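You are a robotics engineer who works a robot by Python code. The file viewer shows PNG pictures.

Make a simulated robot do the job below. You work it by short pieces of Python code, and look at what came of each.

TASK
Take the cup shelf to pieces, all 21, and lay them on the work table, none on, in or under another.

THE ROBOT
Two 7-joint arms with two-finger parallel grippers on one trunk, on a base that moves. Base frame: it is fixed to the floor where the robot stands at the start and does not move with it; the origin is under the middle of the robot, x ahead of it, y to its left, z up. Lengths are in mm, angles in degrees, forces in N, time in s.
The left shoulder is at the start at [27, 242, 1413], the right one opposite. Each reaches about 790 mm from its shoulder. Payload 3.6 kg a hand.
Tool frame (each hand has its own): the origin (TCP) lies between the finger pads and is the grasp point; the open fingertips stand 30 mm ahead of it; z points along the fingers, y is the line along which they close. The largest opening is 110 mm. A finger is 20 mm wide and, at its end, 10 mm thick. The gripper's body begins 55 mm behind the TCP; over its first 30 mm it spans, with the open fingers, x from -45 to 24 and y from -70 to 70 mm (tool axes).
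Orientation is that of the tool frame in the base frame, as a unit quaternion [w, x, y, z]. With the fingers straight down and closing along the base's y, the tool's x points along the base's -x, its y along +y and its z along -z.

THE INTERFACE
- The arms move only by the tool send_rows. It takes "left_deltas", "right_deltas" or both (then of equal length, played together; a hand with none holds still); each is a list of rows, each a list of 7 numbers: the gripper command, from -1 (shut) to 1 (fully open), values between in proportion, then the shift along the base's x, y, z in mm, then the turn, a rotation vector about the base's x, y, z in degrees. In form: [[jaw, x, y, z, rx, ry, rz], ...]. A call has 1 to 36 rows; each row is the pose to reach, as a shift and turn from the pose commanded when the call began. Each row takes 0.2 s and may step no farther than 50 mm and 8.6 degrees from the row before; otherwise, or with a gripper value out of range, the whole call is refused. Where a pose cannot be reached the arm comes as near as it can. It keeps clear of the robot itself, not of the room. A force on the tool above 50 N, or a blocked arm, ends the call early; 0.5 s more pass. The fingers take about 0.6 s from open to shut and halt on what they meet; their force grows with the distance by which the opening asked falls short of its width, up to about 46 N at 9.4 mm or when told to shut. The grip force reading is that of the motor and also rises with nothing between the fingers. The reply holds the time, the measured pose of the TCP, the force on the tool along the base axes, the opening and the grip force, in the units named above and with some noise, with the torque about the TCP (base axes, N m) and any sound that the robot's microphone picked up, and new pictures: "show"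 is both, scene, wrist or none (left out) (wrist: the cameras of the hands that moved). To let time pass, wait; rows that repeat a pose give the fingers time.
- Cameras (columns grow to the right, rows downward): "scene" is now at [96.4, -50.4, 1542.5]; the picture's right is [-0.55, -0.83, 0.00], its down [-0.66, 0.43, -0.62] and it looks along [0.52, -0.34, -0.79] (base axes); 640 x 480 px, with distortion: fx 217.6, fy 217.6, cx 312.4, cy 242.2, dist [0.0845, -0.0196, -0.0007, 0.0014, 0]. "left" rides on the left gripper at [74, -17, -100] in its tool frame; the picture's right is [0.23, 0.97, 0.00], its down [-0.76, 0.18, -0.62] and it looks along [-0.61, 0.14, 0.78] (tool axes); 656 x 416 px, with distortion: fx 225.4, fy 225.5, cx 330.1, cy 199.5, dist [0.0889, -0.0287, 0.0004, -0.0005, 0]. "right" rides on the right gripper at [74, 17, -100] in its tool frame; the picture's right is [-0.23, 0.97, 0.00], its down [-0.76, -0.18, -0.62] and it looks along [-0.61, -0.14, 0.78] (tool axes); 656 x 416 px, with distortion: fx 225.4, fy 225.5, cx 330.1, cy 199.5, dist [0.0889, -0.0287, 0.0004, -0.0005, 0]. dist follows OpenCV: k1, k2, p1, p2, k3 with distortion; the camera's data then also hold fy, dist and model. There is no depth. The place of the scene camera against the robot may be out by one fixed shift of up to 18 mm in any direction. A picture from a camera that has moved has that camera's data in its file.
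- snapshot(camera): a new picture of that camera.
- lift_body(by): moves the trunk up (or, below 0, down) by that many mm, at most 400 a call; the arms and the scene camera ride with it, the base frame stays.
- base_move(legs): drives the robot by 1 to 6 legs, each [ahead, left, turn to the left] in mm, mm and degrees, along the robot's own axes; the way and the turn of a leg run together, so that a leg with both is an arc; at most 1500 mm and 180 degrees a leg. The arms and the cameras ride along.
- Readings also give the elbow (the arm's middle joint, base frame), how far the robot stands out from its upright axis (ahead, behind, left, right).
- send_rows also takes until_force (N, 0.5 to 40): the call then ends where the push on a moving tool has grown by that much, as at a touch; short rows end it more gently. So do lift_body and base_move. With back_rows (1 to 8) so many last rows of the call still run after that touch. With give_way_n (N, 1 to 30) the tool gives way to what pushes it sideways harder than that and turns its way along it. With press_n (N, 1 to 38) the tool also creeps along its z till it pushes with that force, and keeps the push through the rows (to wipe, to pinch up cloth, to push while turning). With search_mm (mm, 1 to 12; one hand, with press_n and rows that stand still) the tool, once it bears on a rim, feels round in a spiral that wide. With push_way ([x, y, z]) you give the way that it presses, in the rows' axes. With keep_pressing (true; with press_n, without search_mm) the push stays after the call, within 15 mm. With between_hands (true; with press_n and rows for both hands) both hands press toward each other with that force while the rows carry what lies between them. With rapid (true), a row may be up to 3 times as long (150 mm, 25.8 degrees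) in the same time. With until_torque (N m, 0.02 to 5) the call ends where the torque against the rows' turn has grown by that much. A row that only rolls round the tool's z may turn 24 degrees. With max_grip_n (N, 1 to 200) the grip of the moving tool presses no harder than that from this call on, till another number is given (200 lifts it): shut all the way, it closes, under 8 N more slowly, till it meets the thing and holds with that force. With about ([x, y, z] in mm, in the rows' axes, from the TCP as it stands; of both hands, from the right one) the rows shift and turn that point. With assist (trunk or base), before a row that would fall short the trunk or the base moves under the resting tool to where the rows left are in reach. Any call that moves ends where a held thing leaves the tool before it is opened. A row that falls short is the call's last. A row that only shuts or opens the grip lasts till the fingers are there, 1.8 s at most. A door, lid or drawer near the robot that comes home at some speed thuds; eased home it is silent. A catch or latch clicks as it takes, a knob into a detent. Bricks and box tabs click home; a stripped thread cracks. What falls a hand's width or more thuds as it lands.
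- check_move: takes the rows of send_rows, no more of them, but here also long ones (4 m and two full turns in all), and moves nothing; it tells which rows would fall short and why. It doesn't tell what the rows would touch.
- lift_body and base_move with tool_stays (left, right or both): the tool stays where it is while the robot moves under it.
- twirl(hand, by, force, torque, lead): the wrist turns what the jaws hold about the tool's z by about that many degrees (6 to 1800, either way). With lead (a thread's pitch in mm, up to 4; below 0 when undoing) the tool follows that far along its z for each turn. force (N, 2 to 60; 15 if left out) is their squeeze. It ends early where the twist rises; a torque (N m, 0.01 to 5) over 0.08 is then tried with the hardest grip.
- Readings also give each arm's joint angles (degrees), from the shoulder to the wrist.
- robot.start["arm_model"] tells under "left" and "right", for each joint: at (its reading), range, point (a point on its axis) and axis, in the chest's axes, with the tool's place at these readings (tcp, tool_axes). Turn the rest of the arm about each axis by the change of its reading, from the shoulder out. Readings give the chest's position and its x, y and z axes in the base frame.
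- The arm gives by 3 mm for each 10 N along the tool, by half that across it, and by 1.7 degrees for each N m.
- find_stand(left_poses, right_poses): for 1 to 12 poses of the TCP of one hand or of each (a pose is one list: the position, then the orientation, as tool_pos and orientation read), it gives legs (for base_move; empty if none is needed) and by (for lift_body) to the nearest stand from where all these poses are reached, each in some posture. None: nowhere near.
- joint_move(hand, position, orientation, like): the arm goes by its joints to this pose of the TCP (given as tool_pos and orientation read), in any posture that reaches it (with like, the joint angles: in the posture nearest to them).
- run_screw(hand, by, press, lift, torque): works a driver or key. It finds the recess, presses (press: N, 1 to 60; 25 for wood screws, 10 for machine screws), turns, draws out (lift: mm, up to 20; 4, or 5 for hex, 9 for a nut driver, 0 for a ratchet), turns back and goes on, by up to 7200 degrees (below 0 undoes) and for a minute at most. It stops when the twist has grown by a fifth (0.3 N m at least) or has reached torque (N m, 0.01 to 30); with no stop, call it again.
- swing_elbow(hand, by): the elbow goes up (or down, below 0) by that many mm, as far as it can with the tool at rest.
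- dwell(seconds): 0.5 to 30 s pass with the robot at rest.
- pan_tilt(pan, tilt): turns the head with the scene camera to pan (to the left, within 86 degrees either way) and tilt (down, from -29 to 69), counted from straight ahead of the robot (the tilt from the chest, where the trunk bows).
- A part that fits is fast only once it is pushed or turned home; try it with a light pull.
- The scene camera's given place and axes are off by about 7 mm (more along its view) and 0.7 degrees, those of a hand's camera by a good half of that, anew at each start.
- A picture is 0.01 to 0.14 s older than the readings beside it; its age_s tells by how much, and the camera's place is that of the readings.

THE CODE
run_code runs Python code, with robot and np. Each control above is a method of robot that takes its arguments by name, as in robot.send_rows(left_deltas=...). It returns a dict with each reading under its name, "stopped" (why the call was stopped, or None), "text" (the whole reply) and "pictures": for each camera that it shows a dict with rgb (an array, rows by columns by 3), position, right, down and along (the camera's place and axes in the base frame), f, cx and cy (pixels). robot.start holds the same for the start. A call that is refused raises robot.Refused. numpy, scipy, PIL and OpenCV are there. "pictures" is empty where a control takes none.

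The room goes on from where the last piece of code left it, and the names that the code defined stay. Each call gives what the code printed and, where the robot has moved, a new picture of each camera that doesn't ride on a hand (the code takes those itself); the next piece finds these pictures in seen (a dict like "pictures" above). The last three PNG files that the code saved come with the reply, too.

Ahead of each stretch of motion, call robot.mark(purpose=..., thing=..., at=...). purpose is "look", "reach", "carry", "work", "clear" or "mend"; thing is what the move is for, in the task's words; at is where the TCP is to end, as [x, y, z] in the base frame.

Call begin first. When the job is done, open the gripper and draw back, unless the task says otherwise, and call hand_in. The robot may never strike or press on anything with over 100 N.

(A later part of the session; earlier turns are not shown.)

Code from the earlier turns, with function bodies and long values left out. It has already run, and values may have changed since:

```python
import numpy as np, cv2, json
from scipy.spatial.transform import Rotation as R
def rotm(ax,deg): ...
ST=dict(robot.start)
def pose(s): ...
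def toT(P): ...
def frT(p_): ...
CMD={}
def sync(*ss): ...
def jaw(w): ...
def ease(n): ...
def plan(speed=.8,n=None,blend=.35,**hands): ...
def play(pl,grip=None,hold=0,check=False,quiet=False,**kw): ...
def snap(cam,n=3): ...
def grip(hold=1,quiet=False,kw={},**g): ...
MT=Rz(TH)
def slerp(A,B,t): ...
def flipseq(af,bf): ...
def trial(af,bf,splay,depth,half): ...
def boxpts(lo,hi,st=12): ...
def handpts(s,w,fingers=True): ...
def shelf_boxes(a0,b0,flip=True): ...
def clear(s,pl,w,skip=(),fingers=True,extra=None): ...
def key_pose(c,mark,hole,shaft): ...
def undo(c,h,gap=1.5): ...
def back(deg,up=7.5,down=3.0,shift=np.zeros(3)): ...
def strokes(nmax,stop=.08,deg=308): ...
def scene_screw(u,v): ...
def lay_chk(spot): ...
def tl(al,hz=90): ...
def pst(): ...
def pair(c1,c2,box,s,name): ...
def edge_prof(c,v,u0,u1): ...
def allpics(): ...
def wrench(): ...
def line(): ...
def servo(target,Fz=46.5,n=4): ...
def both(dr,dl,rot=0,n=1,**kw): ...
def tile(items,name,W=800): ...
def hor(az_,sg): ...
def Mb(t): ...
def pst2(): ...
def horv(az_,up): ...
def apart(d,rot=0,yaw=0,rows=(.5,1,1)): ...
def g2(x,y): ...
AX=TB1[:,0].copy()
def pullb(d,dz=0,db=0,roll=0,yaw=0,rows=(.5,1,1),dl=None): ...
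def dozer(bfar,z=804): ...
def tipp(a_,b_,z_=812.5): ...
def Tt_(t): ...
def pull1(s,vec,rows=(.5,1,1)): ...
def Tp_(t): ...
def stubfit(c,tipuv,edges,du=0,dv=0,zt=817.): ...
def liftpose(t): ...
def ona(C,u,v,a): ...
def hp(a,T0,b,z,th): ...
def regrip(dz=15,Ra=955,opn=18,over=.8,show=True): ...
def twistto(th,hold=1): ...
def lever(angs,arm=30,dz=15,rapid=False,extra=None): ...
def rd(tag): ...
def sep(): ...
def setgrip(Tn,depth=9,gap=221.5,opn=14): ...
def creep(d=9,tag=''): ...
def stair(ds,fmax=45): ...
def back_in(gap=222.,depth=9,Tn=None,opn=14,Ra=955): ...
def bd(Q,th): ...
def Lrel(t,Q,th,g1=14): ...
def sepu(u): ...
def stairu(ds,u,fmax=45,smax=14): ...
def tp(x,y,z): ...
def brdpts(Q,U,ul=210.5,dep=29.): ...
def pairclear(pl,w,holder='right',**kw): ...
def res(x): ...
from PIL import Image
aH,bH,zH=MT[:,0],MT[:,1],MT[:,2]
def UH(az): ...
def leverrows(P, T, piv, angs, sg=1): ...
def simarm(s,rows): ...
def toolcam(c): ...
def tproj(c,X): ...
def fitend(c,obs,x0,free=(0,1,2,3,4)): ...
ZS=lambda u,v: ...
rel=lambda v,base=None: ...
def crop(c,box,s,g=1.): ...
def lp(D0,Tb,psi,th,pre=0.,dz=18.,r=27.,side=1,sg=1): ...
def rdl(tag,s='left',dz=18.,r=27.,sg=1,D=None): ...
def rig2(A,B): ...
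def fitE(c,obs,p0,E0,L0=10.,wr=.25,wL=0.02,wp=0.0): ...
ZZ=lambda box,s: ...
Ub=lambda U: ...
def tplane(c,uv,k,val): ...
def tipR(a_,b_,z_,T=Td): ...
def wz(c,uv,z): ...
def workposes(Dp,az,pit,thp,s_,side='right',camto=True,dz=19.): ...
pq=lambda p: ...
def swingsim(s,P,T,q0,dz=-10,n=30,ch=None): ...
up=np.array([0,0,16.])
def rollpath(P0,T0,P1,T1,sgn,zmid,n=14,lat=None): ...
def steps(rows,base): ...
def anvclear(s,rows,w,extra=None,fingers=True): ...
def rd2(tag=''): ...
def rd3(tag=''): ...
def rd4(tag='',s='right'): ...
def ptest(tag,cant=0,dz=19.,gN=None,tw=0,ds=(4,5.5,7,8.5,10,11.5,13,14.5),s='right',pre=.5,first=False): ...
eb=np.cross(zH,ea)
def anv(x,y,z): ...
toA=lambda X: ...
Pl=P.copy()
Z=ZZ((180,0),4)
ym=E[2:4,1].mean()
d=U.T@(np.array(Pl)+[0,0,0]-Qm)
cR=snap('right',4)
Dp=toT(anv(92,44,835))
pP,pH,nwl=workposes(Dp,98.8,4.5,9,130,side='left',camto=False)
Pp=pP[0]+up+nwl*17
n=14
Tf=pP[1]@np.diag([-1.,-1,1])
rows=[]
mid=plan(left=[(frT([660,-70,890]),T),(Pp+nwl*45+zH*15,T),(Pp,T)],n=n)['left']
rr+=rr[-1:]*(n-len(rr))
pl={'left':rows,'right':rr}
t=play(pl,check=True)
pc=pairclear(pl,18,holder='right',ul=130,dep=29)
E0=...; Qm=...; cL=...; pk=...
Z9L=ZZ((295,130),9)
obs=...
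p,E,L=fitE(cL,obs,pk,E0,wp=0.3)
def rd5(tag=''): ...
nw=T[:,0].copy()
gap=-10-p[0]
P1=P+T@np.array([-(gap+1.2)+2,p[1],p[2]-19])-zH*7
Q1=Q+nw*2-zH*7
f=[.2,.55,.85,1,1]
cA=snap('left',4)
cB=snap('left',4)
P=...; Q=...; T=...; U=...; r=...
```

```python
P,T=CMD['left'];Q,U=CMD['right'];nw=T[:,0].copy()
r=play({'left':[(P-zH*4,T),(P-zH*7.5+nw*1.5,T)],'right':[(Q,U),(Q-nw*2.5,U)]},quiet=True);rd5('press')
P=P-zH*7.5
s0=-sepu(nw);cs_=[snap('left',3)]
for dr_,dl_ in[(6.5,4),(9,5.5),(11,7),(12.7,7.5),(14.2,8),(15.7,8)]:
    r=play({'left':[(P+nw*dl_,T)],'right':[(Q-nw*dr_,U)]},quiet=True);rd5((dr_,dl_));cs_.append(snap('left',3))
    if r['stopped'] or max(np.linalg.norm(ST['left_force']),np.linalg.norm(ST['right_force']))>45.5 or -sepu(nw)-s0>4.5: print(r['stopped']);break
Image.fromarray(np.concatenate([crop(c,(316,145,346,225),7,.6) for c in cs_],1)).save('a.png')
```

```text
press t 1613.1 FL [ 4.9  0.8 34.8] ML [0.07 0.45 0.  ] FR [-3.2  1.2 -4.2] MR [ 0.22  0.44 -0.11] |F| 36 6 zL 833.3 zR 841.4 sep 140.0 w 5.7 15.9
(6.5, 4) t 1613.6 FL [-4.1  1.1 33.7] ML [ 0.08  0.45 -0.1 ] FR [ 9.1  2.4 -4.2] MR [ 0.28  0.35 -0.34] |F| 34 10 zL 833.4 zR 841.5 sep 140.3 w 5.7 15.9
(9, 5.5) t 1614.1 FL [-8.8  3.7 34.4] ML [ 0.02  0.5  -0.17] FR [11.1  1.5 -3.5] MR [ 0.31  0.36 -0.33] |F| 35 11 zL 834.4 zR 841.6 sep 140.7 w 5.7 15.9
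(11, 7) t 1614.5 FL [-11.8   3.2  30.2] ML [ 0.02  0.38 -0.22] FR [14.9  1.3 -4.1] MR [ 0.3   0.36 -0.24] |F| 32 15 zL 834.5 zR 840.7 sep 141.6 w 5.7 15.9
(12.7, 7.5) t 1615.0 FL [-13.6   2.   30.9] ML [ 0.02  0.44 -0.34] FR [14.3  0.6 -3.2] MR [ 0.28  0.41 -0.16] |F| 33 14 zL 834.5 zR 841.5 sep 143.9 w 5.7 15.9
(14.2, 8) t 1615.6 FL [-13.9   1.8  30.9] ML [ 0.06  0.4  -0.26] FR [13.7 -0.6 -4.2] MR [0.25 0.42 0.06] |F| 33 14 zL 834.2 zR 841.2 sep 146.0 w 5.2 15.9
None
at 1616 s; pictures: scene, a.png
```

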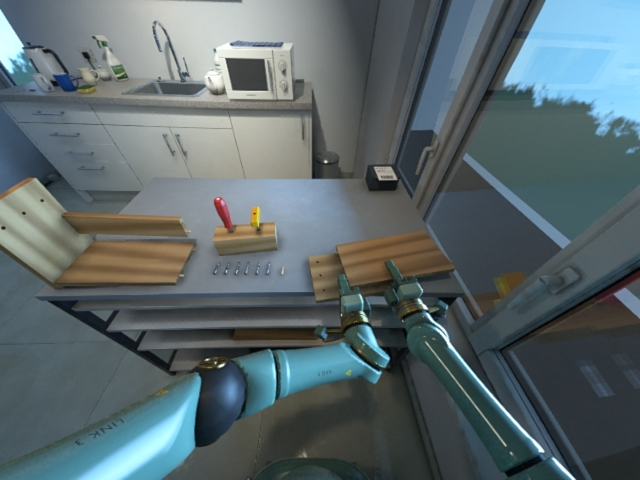

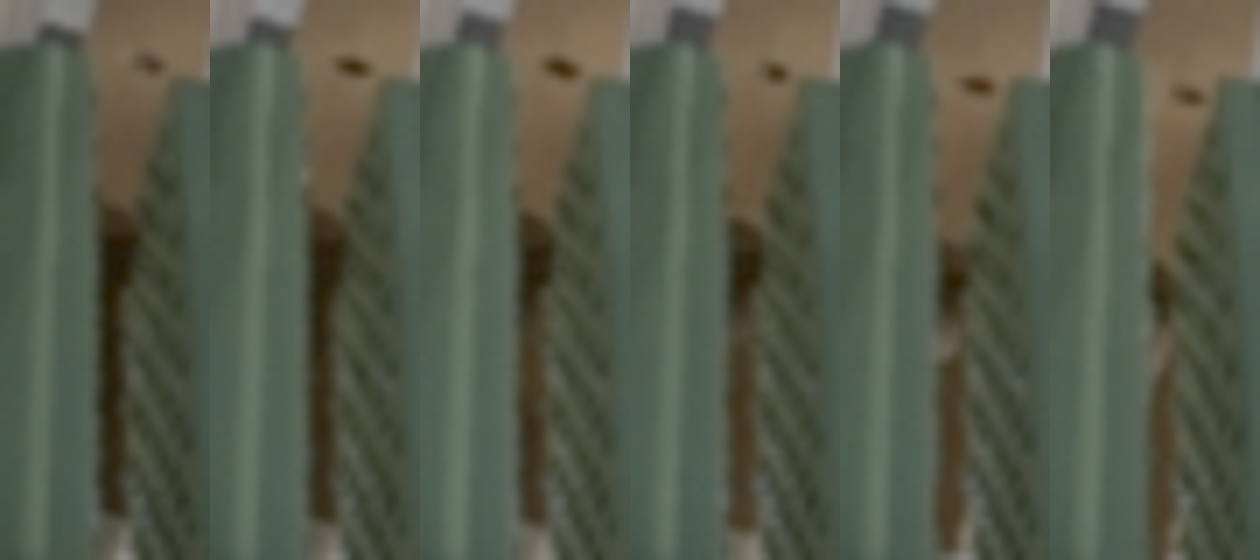

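```python
Dw=P1+T@np.array([-10,0,19.])+nw*2.2+zH*3;Qw=Q1+zH*3;Ta=T.copy()
robot.mark(purpose='mend',thing='dowel',at=(P1+zH*3).round().tolist())
Pc,Qc=CMD['left'][0],CMD['right'][0]
Pn=Dw+nw*10.6-Ta[:,2]*19
r=play({'left':[(Pc+zH*6-nw*4,T),(Pc+zH*16-nw*6,T),(Pn+nw*3-zH*3,T),(Pn+nw*2,T),(Pn+nw*1,T),(Pn,T)],'right':[(Qc+nw*5,U),(Qc+nw*8+zH*4,U),(Qw-nw*3-zH*3,U),(Qw-nw*2,U),(Qw-nw*1,U),(Qw,U)]},grip={'left':[-1,jaw(9),jaw(16),jaw(22),jaw(24)]},quiet=True);rd4('open','left')
cA=snap('left',4)
robot.mark(purpose='work',thing='dowel',at=Pn.round().tolist())
r=grip(left=-1,quiet=True);rd4('shut','left')
def stairs(ds,s='left',lim=40):
    o='left' if s=='right' else 'right';Pn,Tn=CMD[s];Qw,U_=CMD[o];n_=Tn[:,0] if 'AX' not in globals() or AX is None else AX;last=None;cs_=[snap(s,3)]
    for d in ds:
        r=play({s:[(Pn+n_*d,Tn)],o:[(Qw-n_*d,U_)]},quiet=True);rd4(d,s);cs_.append(snap(s,3))
        F=(np.array(ST[o+'_force'])@n_-np.array(ST[s+'_force'])@n_)/2
        if r['stopped'] or F>lim or ST[s+'_gripper_width']<5.2: print(r['stopped']);break
        if last is not None and F-last[1]<(d-last[0])*.6: break
        last=(d,F)
    return cs_
cs_=stairs((5,7.5,10,12.5,15,17.5))
Image.fromarray(np.concatenate([crop(c,(316,145,346,225),7,.6) for c in [cA]+cs_],1)).save('a.png')
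```

```text
open t 1617.5 F [-0.6  0.3 -0.7] Md [-11. -15.   9.] Fo -0.6 sep 138.8 w 23.5 g 0.1
shut t 1618.1 F [-0.7 -0.7 -1.9] Md [ 77. -56.  20.] Fo 0.3 sep 141.4 w 5.9 g 45.9
5 t 1618.8 F [9.3 0.9 0.1] Md [-24.  25.  27.] Fo -8.4 sep 139.6 w 5.9 g 46.0
7.5 t 1619.2 F [15.3  1.1  0.4] Md [  23. -151.    4.] Fo -15.9 sep 140.2 w 5.9 g 46.1
10 t 1619.6 F [22.5  0.9 -2.2] Md [ -69. -337.   84.] Fo -22.4 sep 140.5 w 5.9 g 46.3
12.5 t 1620.1 F [28.2  3.3 -2.3] Md [ -22. -461.  -73.] Fo -28.3 sep 140.7 w 6.2 g 45.6
15 t 1620.8 F [36.6  3.6 -3.1] Md [ -18. -770.  -77.] Fo -36.0 sep 138.7 w 6.2 g 45.8
17.5 t 1621.2 F [43.2  5.3 -4. ] Md [  -41. -1217.  -192.] Fo -42.4 sep 139.4 w 6.2 g 45.8
None
at 1621 s; pictures: scene, a.png
```

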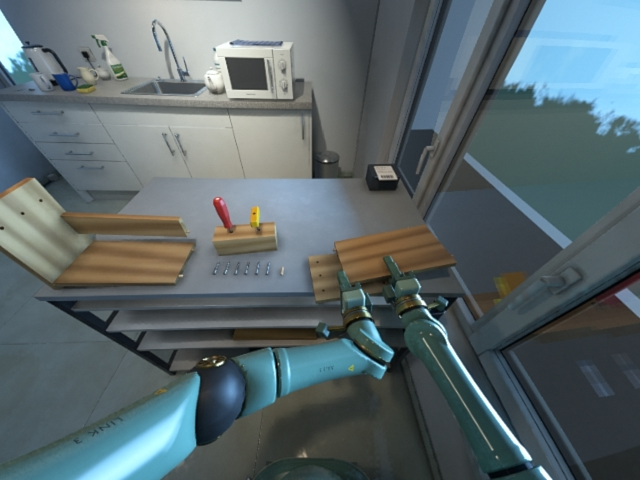

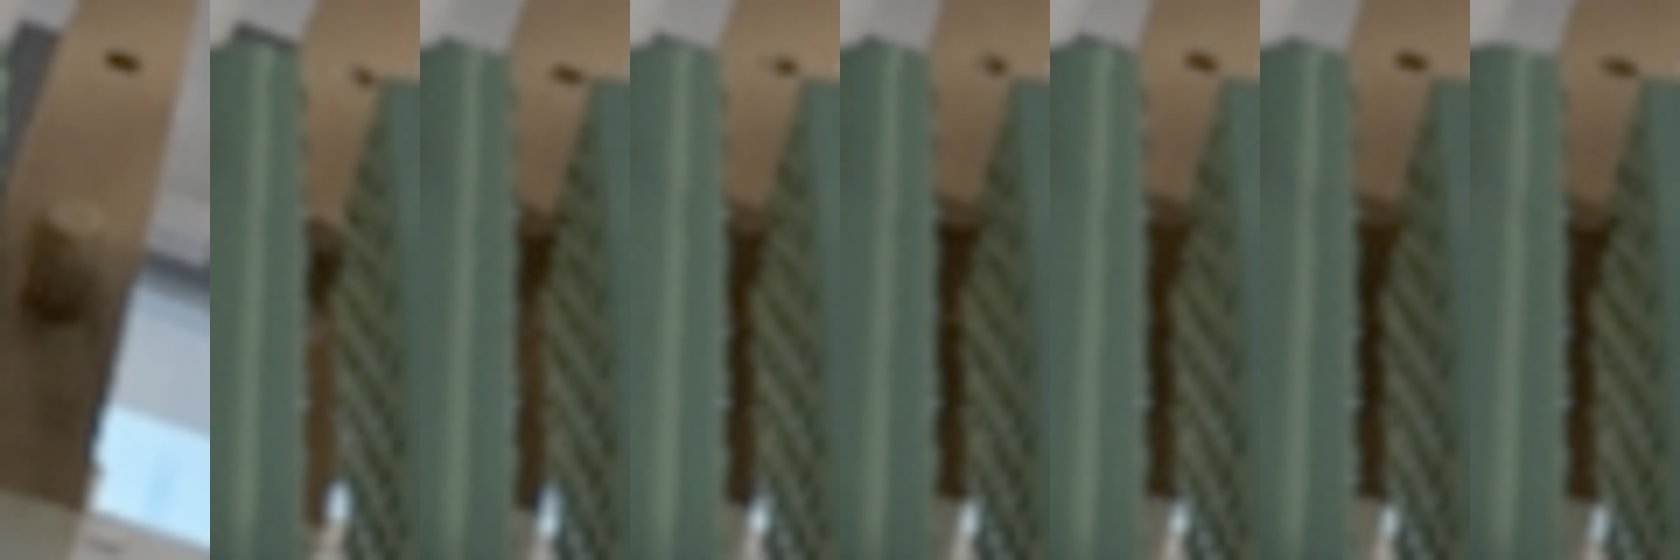

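```python
print(np.round(np.array(AX)@MT,2),(nw@MT).round(2))
AX=None
Pc,Qc=CMD['left'][0],CMD['right'][0]
robot.mark(purpose='mend',thing='dowel',at=Pn.round().tolist())
r=play({'left':[(Pc+(Pn-Pc)*t,T) for t in(.4,.8,1)],'right':[(Qc+(Qw-Qc)*t,U) for t in(.4,.8,1)]},quiet=True);rd4('zero','left')
robot.mark(purpose='work',thing='dowel',at=Pn.round().tolist())
cs_=stairs((4,6.5,9,11.5,14,16.5))
Image.fromarray(np.concatenate([crop(c,(316,145,346,225),7,.6) for c in cs_],1)).save('a.png')
```

```text
[ 1.    0.06 -0.05] [-0.99 -0.15 -0.08]
zero t 1622.2 F [-5.1 -0.5 -1.3] Md [ 35.  -2. 132.] Fo 4.9 sep 139.5 w 5.9 g 46.0
4 t 1622.7 F [-14.3  -0.7  -0.4] Md [ 65.  74. 101.] Fo 15.5 sep 140.0 w 5.9 g 46.1
6.5 t 1623.1 F [-19.6  -1.7  -0.2] Md [22. 45. 69.] Fo 20.3 sep 140.1 w 5.9 g 46.0
9 t 1623.8 F [-20.4  -1.8  -0. ] Md [ 32. -11.  59.] Fo 20.5 sep 144.3 w 6.0 g 45.6
at 1624 s; pictures: scene, a.png
```

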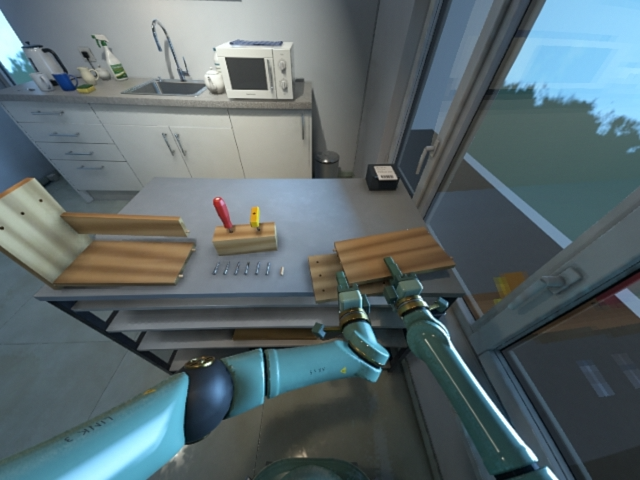

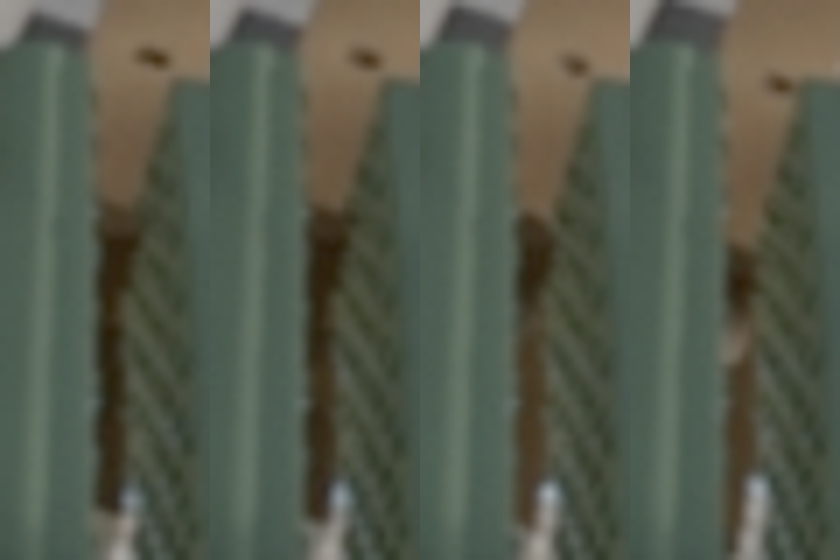

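```python
Pc,Qc=CMD['left'][0],CMD['right'][0]
Pe=Pn-nw*3.2;Qe=Qw.copy()
robot.mark(purpose='reach',thing='dowel',at=Pe.round().tolist())
r=play({'left':[(Pc+(Pe-Pc)*t,T) for t in(.3,.7,.95,1)],'right':[(Qc+(Qe-Qc)*t,U) for t in(.3,.7,.95,1)]},grip={'left':[jaw(13)]},quiet=True);rd5('in')
robot.mark(purpose='work',thing='dowel',at=(Pe-zH*15).round().tolist())
r=grip(left=-1,quiet=True);rd5('shut');cA=snap('left',4)
zc=Pe[2]-(pose('left')[0][2]-834.7);zr=Qe[2]-(pose('right')[0][2]-841.5);print(zc,zr)
def at_z(P,z): P=np.array(P);P[2]=z;return P
r=play({'left':[(at_z(Pe,z),T) for z in(Pe[2]-5,Pe[2]-12,zc-2,zc-8,zc-13)],'right':[(at_z(Qe,z),U) for z in(Qe[2]-5,Qe[2]-11.5,zr,zr,zr)]},quiet=True);rd5('down');cB=snap('left',4)
Image.fromarray(np.concatenate([crop(c,(316,145,346,225),7,.6) for c in (cA,cB)],1)).save('a.png')
```

```text
in t 1624.8 FL [ 0.  -0.1 -0.4] ML [-0.    0.01  0.02] FR [ 0.7  0.7 -5.1] MR [ 0.27  0.13 -0.01] |F| 0 5 zL 850.5 zR 856.1 sep 138.5 w 13.6 15.9
shut t 1625.6 FL [ 2.5 -4.5 -0.1] ML [0.02 0.06 0.02] FR [-1.5  5.  -4.5] MR [ 0.34  0.3  -0.65] |F| 5 7 zL 850.0 zR 855.8 sep 138.5 w 6.3 15.9
835.1329641177052 842.7427642531642
down t 1626.9 FL [ 5.4 -1.  32.4] ML [ 0.12  0.33 -0.03] FR [-4.4  3.2 -4.4] MR [ 0.2   0.25 -0.35] |F| 33 7 zL 834.9 zR 842.5 sep 140.1 w 5.8 15.9
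at 1627 s; pictures: scene, a.png
```

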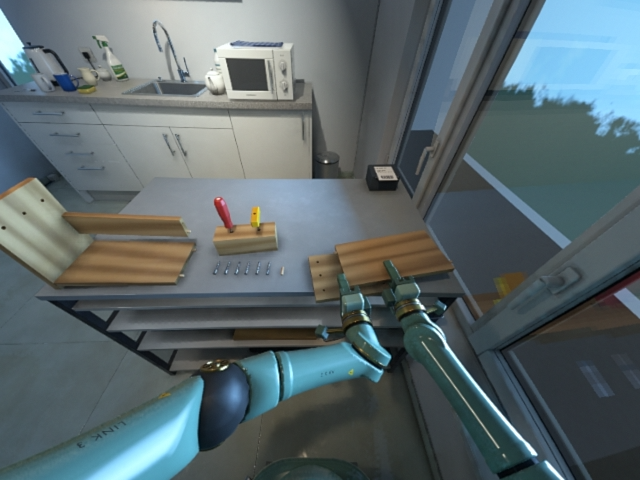

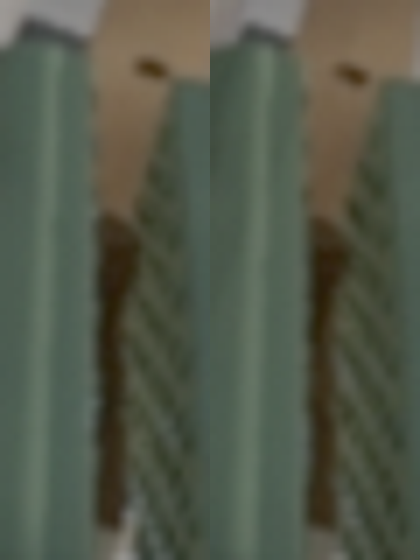

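```python
P,T=CMD['left'];Q,U=CMD['right'];t0=ST['clock']
r=play({'left':[(P+nw*d-zH*z,T) for d,z in[(8,2.5),(13,3),(13,3)]],'right':[(Q-nw*d,U) for d in(19,36,42)]},quiet=True);print(t0,r['stopped']);rd5('pull');cC=snap('left',4)
Image.fromarray(np.concatenate([crop(c,(310,145,350,235),8,.6) for c in (cB,cC)],1)).save('a.png')
cS=snap('scene',5);Image.fromarray(crop(cS,(320,250,400,310),12,.9)).save('b.png')
```

```text
1626.9 stopped in row 3 (left hand): the held thing left the tool; the commanded pose is now the measured one
pull t 1628.1 FL [-0.2  0.5  2.3] ML [0.   0.01 0.01] FR [ 0.8 -0.1 -5.1] MR [0.28 0.1  0.02] |F| 2 5 zL 830.3 zR 843.3 sep 184.4 w 0.1 15.9
at 1628 s; pictures: scene, a.png, b.png
```

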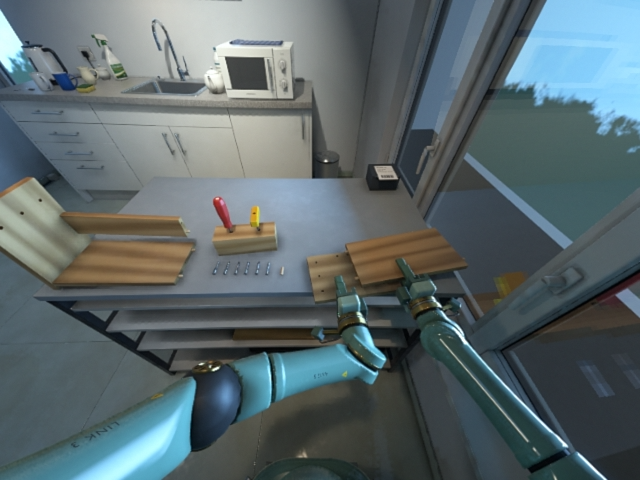

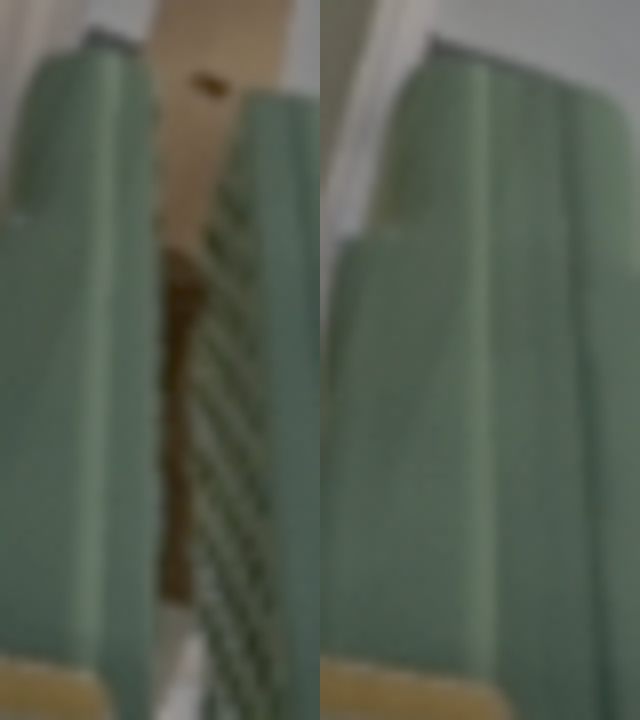

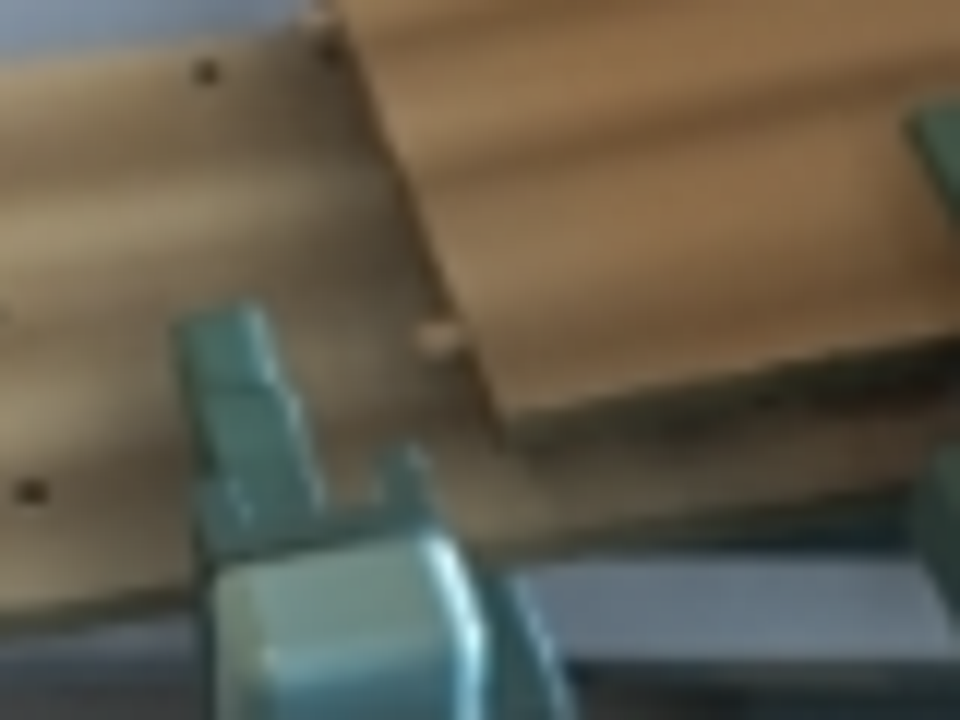

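```python
sync();Pc,Tc=CMD['left'];Qc,Uc=CMD['right']
Pv=Pn+nw*8;Qv=Qw.copy()
robot.mark(purpose='mend',thing='dowel',at=Pv.round().tolist())
f=list(ease(5)[0])
r=play({'left':[(Pc+(Pv-Pc)*t+zH*4*np.sin(np.pi*t),slerp(Tc,T,t)) for t in f],'right':[(Qc+(Qv-Qc)*t,slerp(Uc,U,t)) for t in f]},grip={'left':[-1,jaw(10),jaw(20)]},quiet=True,hold=1);rd5('look')
cB=snap('left',6)
Image.fromarray(np.concatenate([crop(c,(305,130,355,225),10,.6) for c in (cL,cB)],1)).save('a.png')
```

```text
look t 1630.2 FL [0.4 0.6 1.2] ML [-0.01 -0.03 -0.01] FR [-0.8 -0.1 -4.6] MR [ 0.32  0.11 -0.01] |F| 1 5 zL 849.3 zR 856.9 sep 153.7 w 19.6 15.9
at 1630 s; pictures: scene, a.png
```

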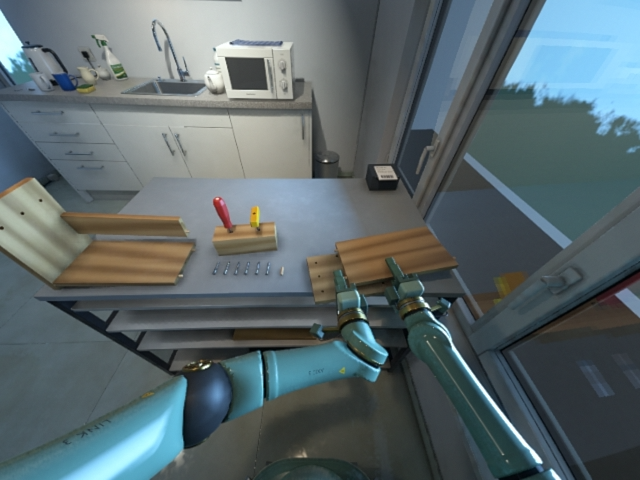

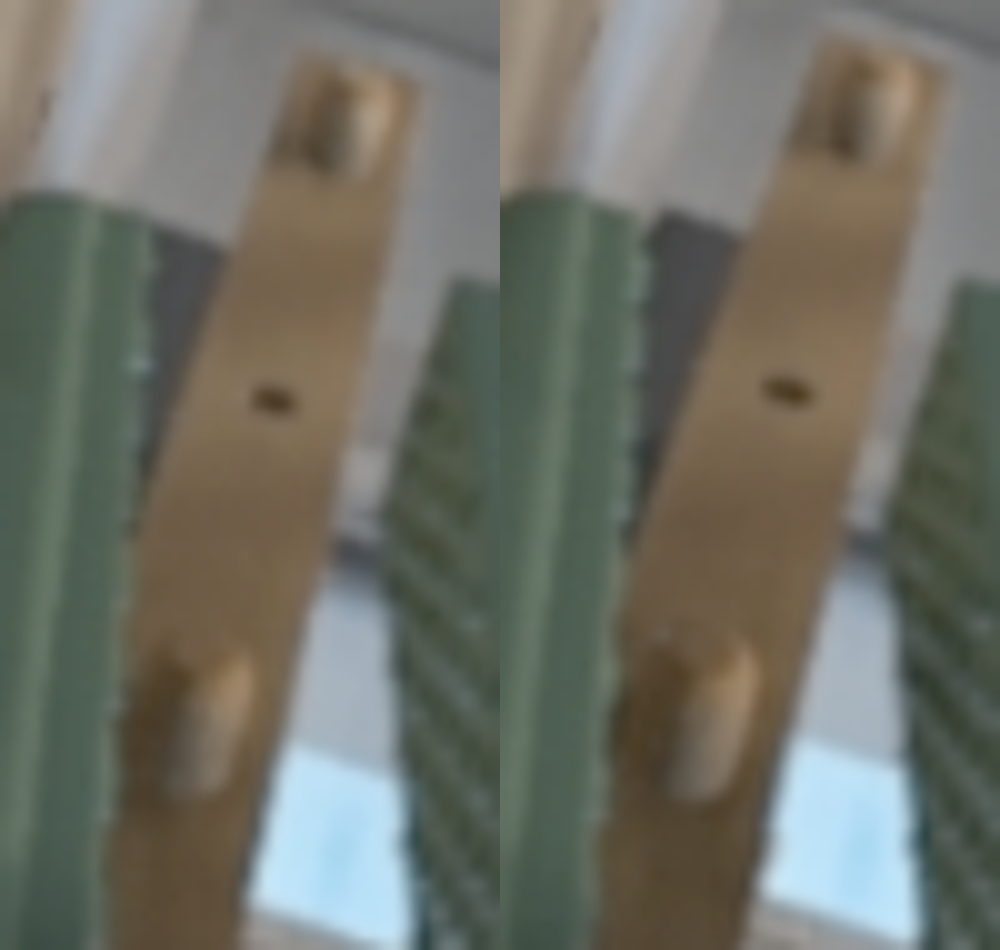

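```python
Z10=ZZ((305,130),10)
def look_end(c,obs,sx,zoff=-1.5,s='left',wp=.3):
    o='left' if s=='right' else 'right'
    Pm,Tm=c['tool'];Qm,Um=pose(o);sg=np.sign(Tm[:,0]@Um[:,0])
    pk=Tm.T@(Qm+Um@np.array([sg*sx,0,zoff])-Pm);E0=Tm.T@(Um@np.diag([sg,sg,1.]));print('kinematic',pk.round(1),np.degrees(R.from_matrix(E0).as_rotvec()).round(1))
    return fitE(c,obs,pk,E0,wp=wp)
obs=[([0,0,0],Z10(183,772)),(('tip',0,0,0),Z10(207,645)),([0,0,51],Z10(287,390)),([0,0,102],Z10(345,142)),([0,-8,132],Z10(322,33)),([0,8,132],Z10(452,66))]
p,E,L=look_end(cB,obs,130)
Pz,Tz=CMD['left'];Dw=Pz+Tz@p;Eb=Tz@E;Qw,U=CMD['right']
def tl_(psi,th,pre=0.,dz=1.,Dw_=None,Eb_=None):
    """fingertip lever: wrist psi above the board's plane, swung th away from the board about the fingertips"""
    D=Dw if Dw_ is None else Dw_;Eb0=Eb if Eb_ is None else Eb_;n=Eb0[:,0]
    Tp=rotm(n,psi*np.sign(np.cross(n,-Eb0[:,2])[2]))@Eb0
    P=D+n*10-dz*Tp[:,2];piv=D+(29.5-dz)*Tp[:,2];Rm=rotm(Tp[:,1],-th)
    return piv+Rm@(P-piv)-n*pre,Rm@Tp
print([(toT(tl_(*x)[0]).round(1).tolist(),(tl_(*x)[1][:,2]@MT).round(2).tolist()) for x in[(7,0),(1,22)]])
test=[tl_(7,0,-4),tl_(7,0,2),tl_(4,12,2),tl_(1,23,2)]
print(play({'left':test},check=True),anvclear('left',test,14),clear('left',test,14,skip=('SR',)))
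```

```text
kinematic [-23.7  -1.9  15.4] [-9.4  0.1 -0. ]
p [-22.4  -1.1  15.4] rot [ 0.5 -0.1 -1.2] L 10.8 res [-0.3 -0.6  0.2  0.1 -0.3  0.8  0.8  1.1 -0.5 -0.7 -0.  -0.5]
[([834.4, 18.1, 847.0], [-0.14, 0.98, -0.12]), ([823.4, 22.3, 845.7], [0.23, 0.97, 0.02])]
every row is in reach [5, 5, 5, -6] {'table': (20, 3)}
at 1630 s; pictures: scene
```

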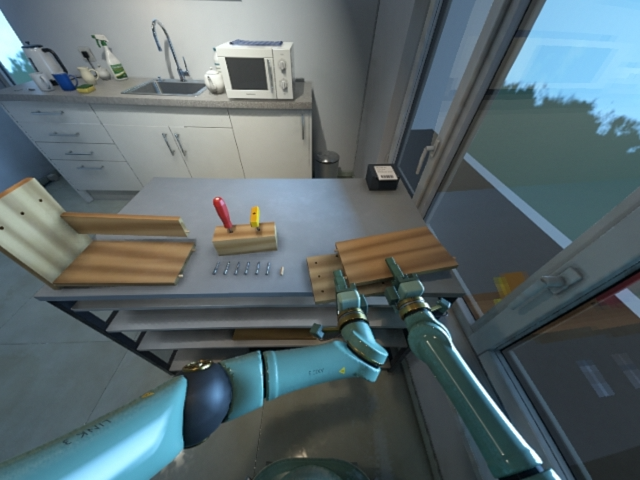

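```python
sh=-eb*22+zH*8;Dw=Dw+sh;Qw=Qw+sh
def approach(tgt,Qt,s='left',g=(14,),n=None,via=None):
    o='left' if s=='right' else 'right';Qt=Qt if isinstance(Qt,tuple) else (Qt,CMD[o][1])
    pl=plan(**{s:([via] if via else [])+[tgt],o:[Qt]},speed=.6,n=n);n=len(pl[s])
    gl=[jaw(v) for v in np.interp(np.linspace(0,1,n),np.linspace(0,1,len(g)),g)]
    return play(pl,grip={s:gl},quiet=True)
test=[tl_(7,0,-4),tl_(7,0,2),tl_(4,12,2),tl_(1,23,2)]
t=play({'left':test,'right':[(Qw,U)]*4},check=True);ac=anvclear('left',test,14);print(t,ac)
if 'short' not in t and min(ac)>6:
    robot.mark(purpose='reach',thing='dowel',at=test[1][0].round().tolist())
    r=approach(tl_(7,0,3.5),Qw,g=(19,17,14,13),n=6,via=tl_(7,0,-5));rd4('in','left');cA=snap('left',4)
    robot.mark(purpose='work',thing='dowel',at=test[3][0].round().tolist())
    r=grip(left=-1,quiet=True);rd4('shut','left')
    if 5.3<ST['left_gripper_width']<6.7:
        r=play({'left':[tl_(5,8.3,4),tl_(3,16.5,4),tl_(2,21,4)]},quiet=True);print(r['stopped']);rd4('lever','left');pst2()
        cC=snap('left',4)
        Image.fromarray(np.concatenate([crop(c,(305,130,355,235),9,.6) for c in (cA,cC)],1)).save('a.png')
        cS=snap('scene',5);Image.fromarray(crop(cS,(310,250,390,310),12,.9)).save('b.png')
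```

```text
every row is in reach [13, 13, 13, 12]
in t 1632.0 F [ 2.8 -0.7 -0. ] Md [ -69. -109.    0.] Fo -2.7 sep 139.3 w 12.7 g 0.1
shut t 1632.6 F [ 3.5  0.3 -0.7] Md [-27.  10. 117.] Fo -2.5 sep 140.0 w 6.0 g 46.3
None
lever t 1633.7 F [ 5.1  1.3 -0.5] Md [  7. -26. -34.] Fo -5.5 sep 141.7 w 3.7 g 45.4
L [830.2  -1.3 853.7] cmd [831.2   0.9 854.1] dR [-0.8 -0.   0.7] F [-5.2  0.5  0.7] M [ 0.   -0.04  0.07] w 3.7
R [978.7  19.9 864.2] cmd [972.6  21.8 865. ] dR [ 0.4  0.2 -0.5] F [ 6.2  0.2 -4.1] M [-0.32  0.18 -0.02] w 15.9
at 1634 s; pictures: scene, a.png, b.png
```

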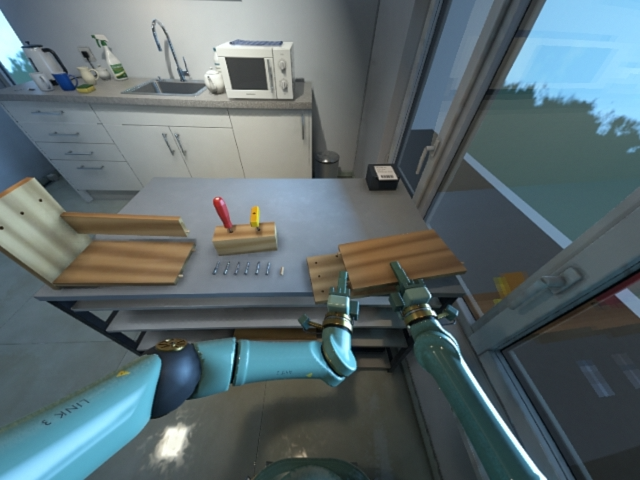

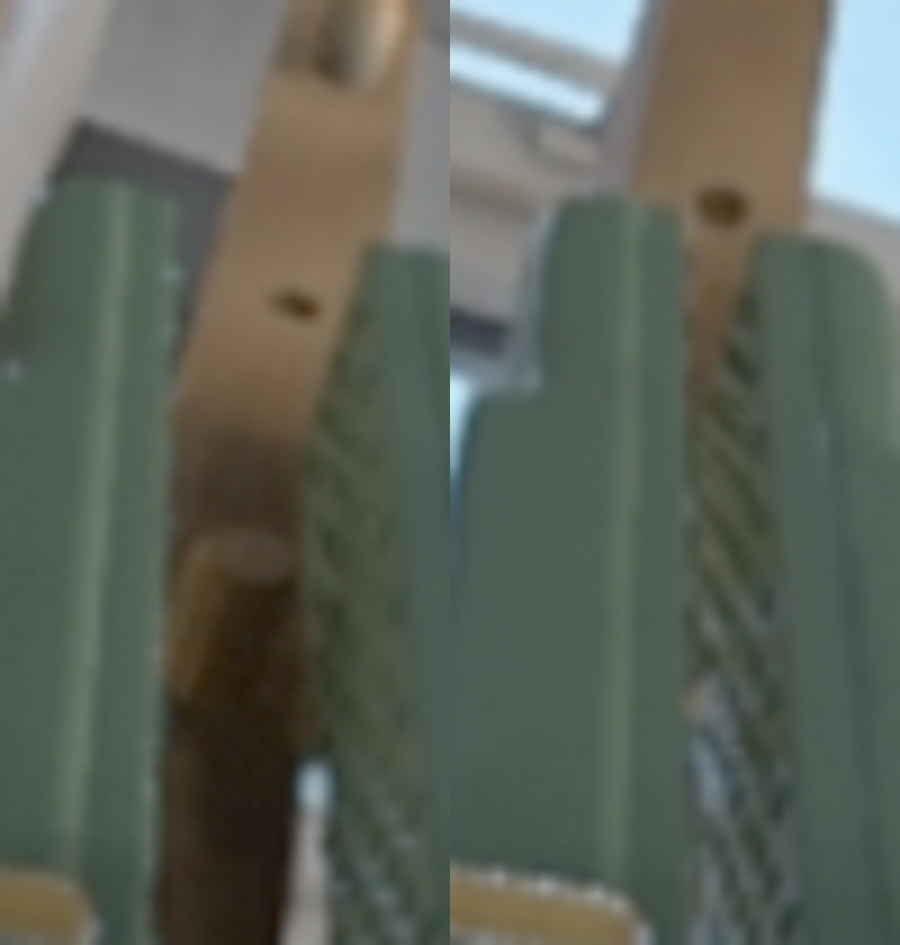

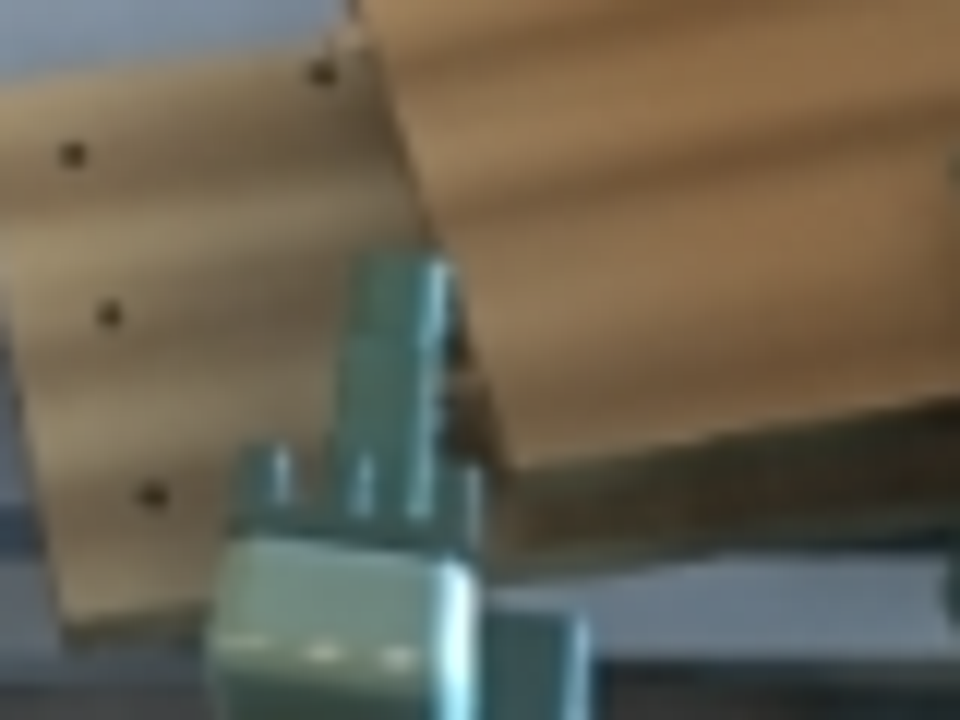

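```python
robot.mark(purpose='reach',thing='dowel',at=tl_(7,0,0)[0].round().tolist())
r=play({'left':[tl_(2,21,1),tl_(3,17,-1),tl_(5,10,-1),tl_(7,3,0),tl_(7,0,1)]},grip={'left':[jaw(10),jaw(14),jaw(14),jaw(13)]},quiet=True,hold=1);rd4('back','left');cB=snap('left',6)
Image.fromarray(np.concatenate([crop(c,(310,150,350,220),14,.5) for c in (cA,cB)],1)).save('a.png')
```

```text
back t 1635.1 F [1.1 1.2 0. ] Md [ 36. -50.  10.] Fo 0.1 sep 139.3 w 12.8 g 0.1
at 1635 s; pictures: scene, a.png
```

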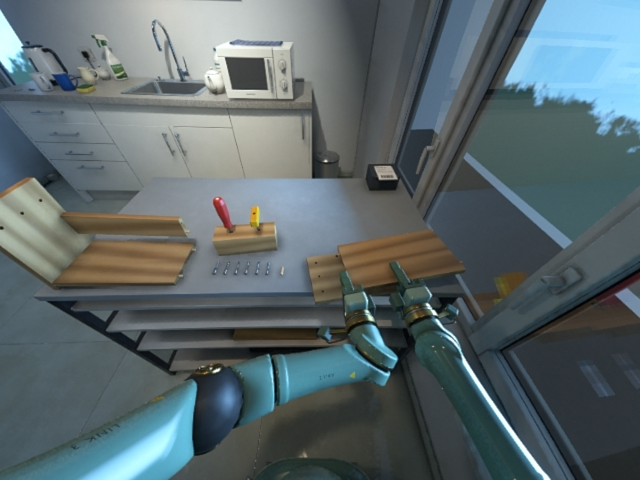

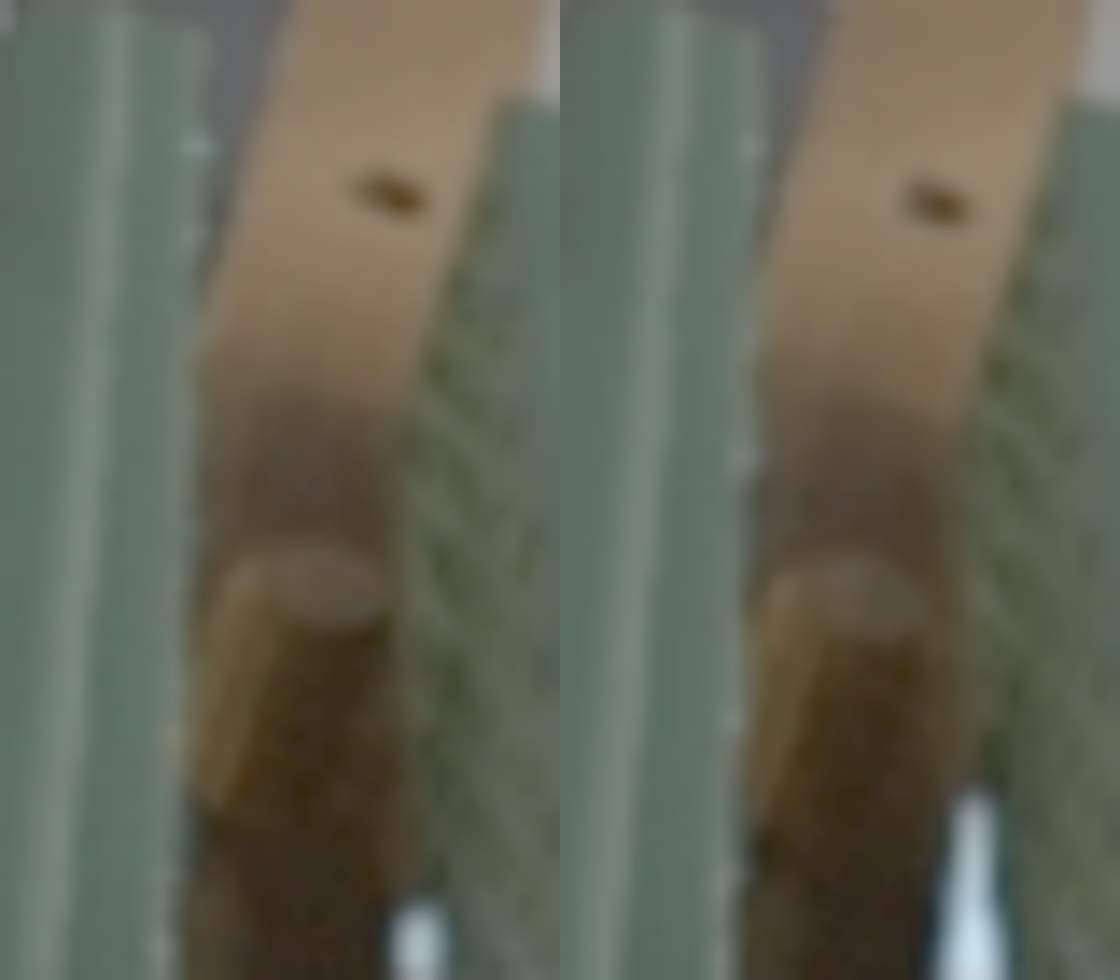

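```python
nw=Eb[:,0].copy()
def tug(d=32,wind=6,s='left',psi=7,dz=1.,rows=(1,),rapid=True,tag=''):
    o='left' if s=='right' else 'right';U=CMD[o][1]
    P0,T0=tl_(psi,0,1.5,dz)
    r=play({s:[(P0-nw*x,T0) for x in(1.5,3)],o:[(Qw+nw*x,U) for x in(1.5,3)]},grip={s:[jaw(12),jaw(11.5)]},quiet=True);rd4(tag+'in',s)
    r=play({s:[(P0-nw*x,T0) for x in(3,wind,wind)],o:[(Qw+nw*x,U) for x in(3,wind,wind)]},grip={s:[-1]},quiet=True);rd4('shut',s);c1=snap(s,3);t0=ST['clock']
    r=play({s:[(P0+nw*(d*f-wind),T0) for f in rows],o:[(Qw-nw*(d*f-wind),U) for f in rows]},quiet=True,**({'rapid':True} if rapid else {}));print(t0,r['stopped'],[l for l in r['text'].split('\n') if 'stops' in l or 'sound' in l]);rd4('tug',s)
    return c1,snap(s,3)
def back(s='left',psi=7,dz=1.):
    o='left' if s=='right' else 'right'
    r=approach(tl_(psi,0,0.5,dz),(Qw,U0_),s=s,g=(8,15,15,14,13),n=6,via=tl_(psi,0,-14,dz));rd4('back',s);return snap(s,6)
U0_=CMD['right'][1]
robot.mark(purpose='work',thing='dowel',at=(CMD['left'][0]+nw*26).round().tolist())
c1,c2=tug()
if ST['left_gripper_width']<3:
    robot.mark(purpose='reach',thing='dowel',at=tl_(7,0,0)[0].round().tolist())
    c2=back()
Image.fromarray(np.concatenate([crop(c,(310,150,350,220),12,.5) for c in (cB,c1,c2)],1)).save('a.png')
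```

```text
in t 1636.1 F [10.  -0.5 -1.5] Md [   0. -245.   36.] Fo -9.4 sep 137.8 w 12.3 g 0.9
shut t 1637.2 F [18.4  2.5  2.9] Md [ 239. -611.  180.] Fo -19.1 sep 139.6 w 6.1 g 46.0
1637.2 stopped in row 1 (left hand): the held thing left the tool; the commanded pose is now the measured one ['stops so far: 4, the hardest at 78 N']
tug t 1638.2 F [-0.3 -0.2 -0.2] Md [26. 10. -5.] Fo 0.1 sep 187.2 w 0.1 g 32.8
back t 1640.0 F [ 1.7 -1.3 -0.4] Md [-82. -65.  -7.] Fo -1.7 sep 139.3 w 12.9 g 0.7
at 1640 s; pictures: scene, a.png
```

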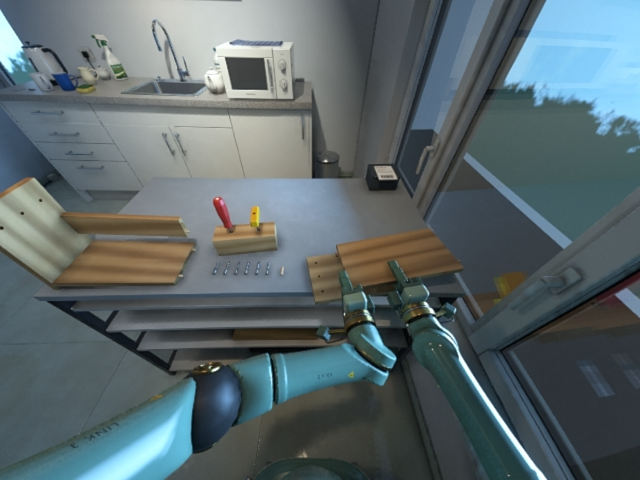

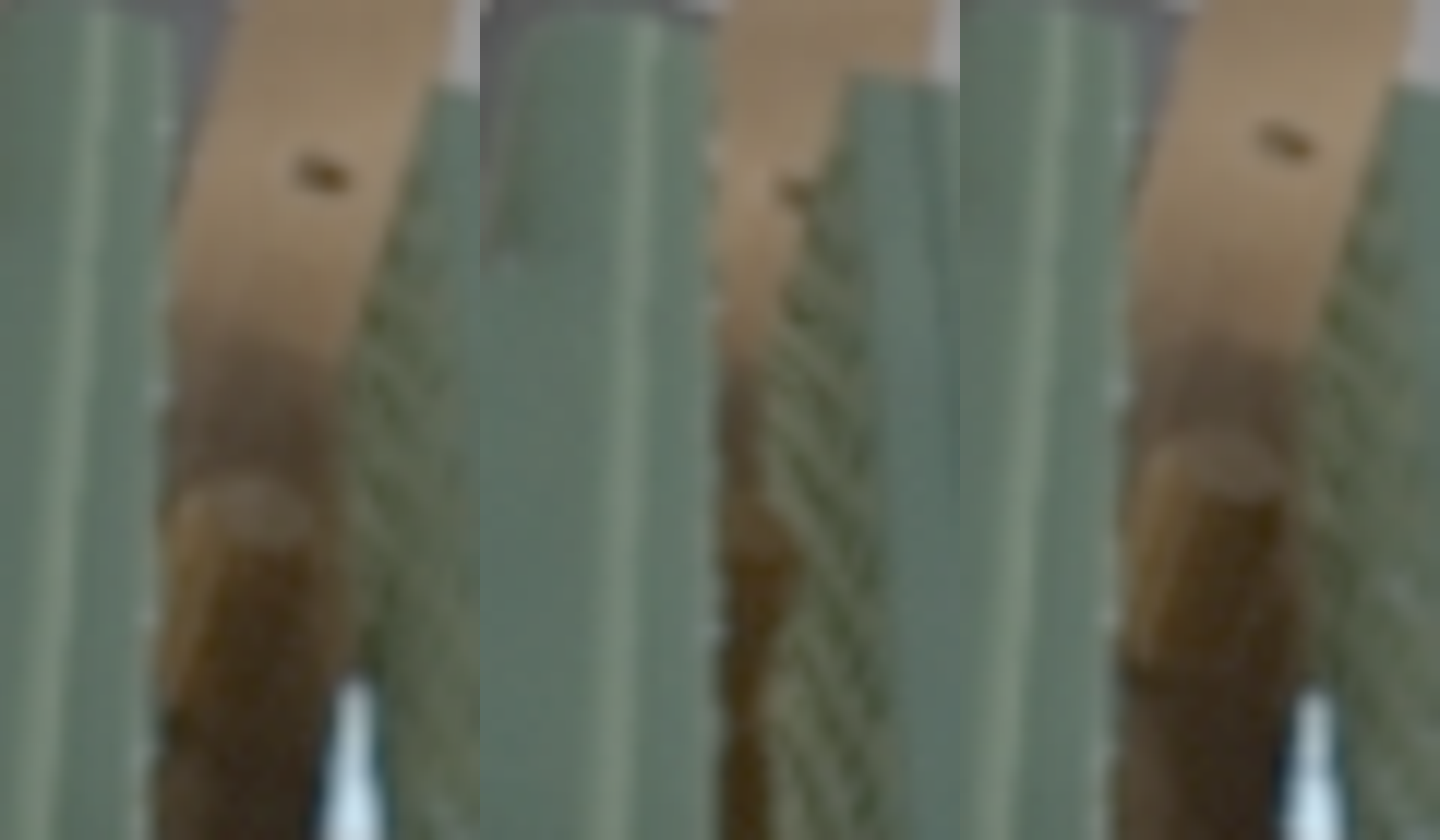

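```python
Dw=Dw-sh;Qw=Qw-sh
def braced(dR=(25,),dL=(12,),zb=14.5,psi=9,dz=18.,th=1.5,lift0=True):
    P0,T0=tl_(psi,th,4.5,dz)
    r=approach((P0,T0),(Qw,U0_),g=(13,13,12.5,12),n=5,via=tl_(psi,th,-1,dz));rd5('in')
    r=grip(left=-1,quiet=True);rd5('shut')
    zc=P0[2]-(pose('left')[0][2]-834.7);zr=Qw[2]-(pose('right')[0][2]-841.3)
    r=play({'left':[(at_z(P0,z),T0) for z in(P0[2]*.6+zc*.4,zc+2,zc-4,zc-10,zc-zb)],'right':[(at_z(Qw,z),U0_) for z in(Qw[2]*.6+zr*.4,zr+1,zr,zr,zr)]},quiet=True);rd5('down');c1=snap('left',4)
    P,T=CMD['left'];Q,U=CMD['right'];t0=ST['clock']
    r=play({'left':[(P+nw*d-zH*1.5,T) for d in dL],'right':[(Q-nw*d,U) for d in dR]},quiet=True);print(t0,r['stopped']);rd5('pull')
    return c1,snap('left',4)
robot.mark(purpose='work',thing='dowel',at=tl_(9,0,0,18.)[0].round().tolist())
c1,c2=braced(dR=(28,),dL=(14,))
Image.fromarray(np.concatenate([crop(c,(310,145,350,225),11,.5) for c in (c1,c2)],1)).save('a.png')
cS=snap('scene',5);Image.fromarray(crop(cS,(320,250,400,310),12,.9)).save('b.png')
```

```text
in t 1641.4 FL [ 7.5  1.  -1. ] ML [0.04 0.06 0.18] FR [-5.2 -0.9 -3.9] MR [0.29 0.18 0.17] |F| 8 7 zL 848.1 zR 857.2 sep 140.3 w 12.9 15.9
shut t 1642.0 FL [ 7.2  1.9 -0.6] ML [0.05 0.22 0.41] FR [-6.5 -2.1 -3.9] MR [ 0.27  0.06 -0.04] |F| 7 8 zL 848.9 zR 857.5 sep 140.3 w 6.0 15.9
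down t 1643.3 FL [11.1 -0.  36.1] ML [0.12 0.41 0.18] FR [-11.8  -0.8  -4.3] MR [0.21 0.19 0.12] |F| 39 13 zL 835.0 zR 842.3 sep 139.3 w 5.8 15.9
1643.3 None
pull t 1643.9 FL [-37.8   4.5  31.3] ML [ 0.06  0.26 -0.5 ] FR [36.6 -2.8 -5.9] MR [0.29 0.23 0.17] |F| 47 37 zL 834.0 zR 843.4 sep 144.1 w 6.1 15.9
at 1644 s; pictures: scene, a.png, b.png
```

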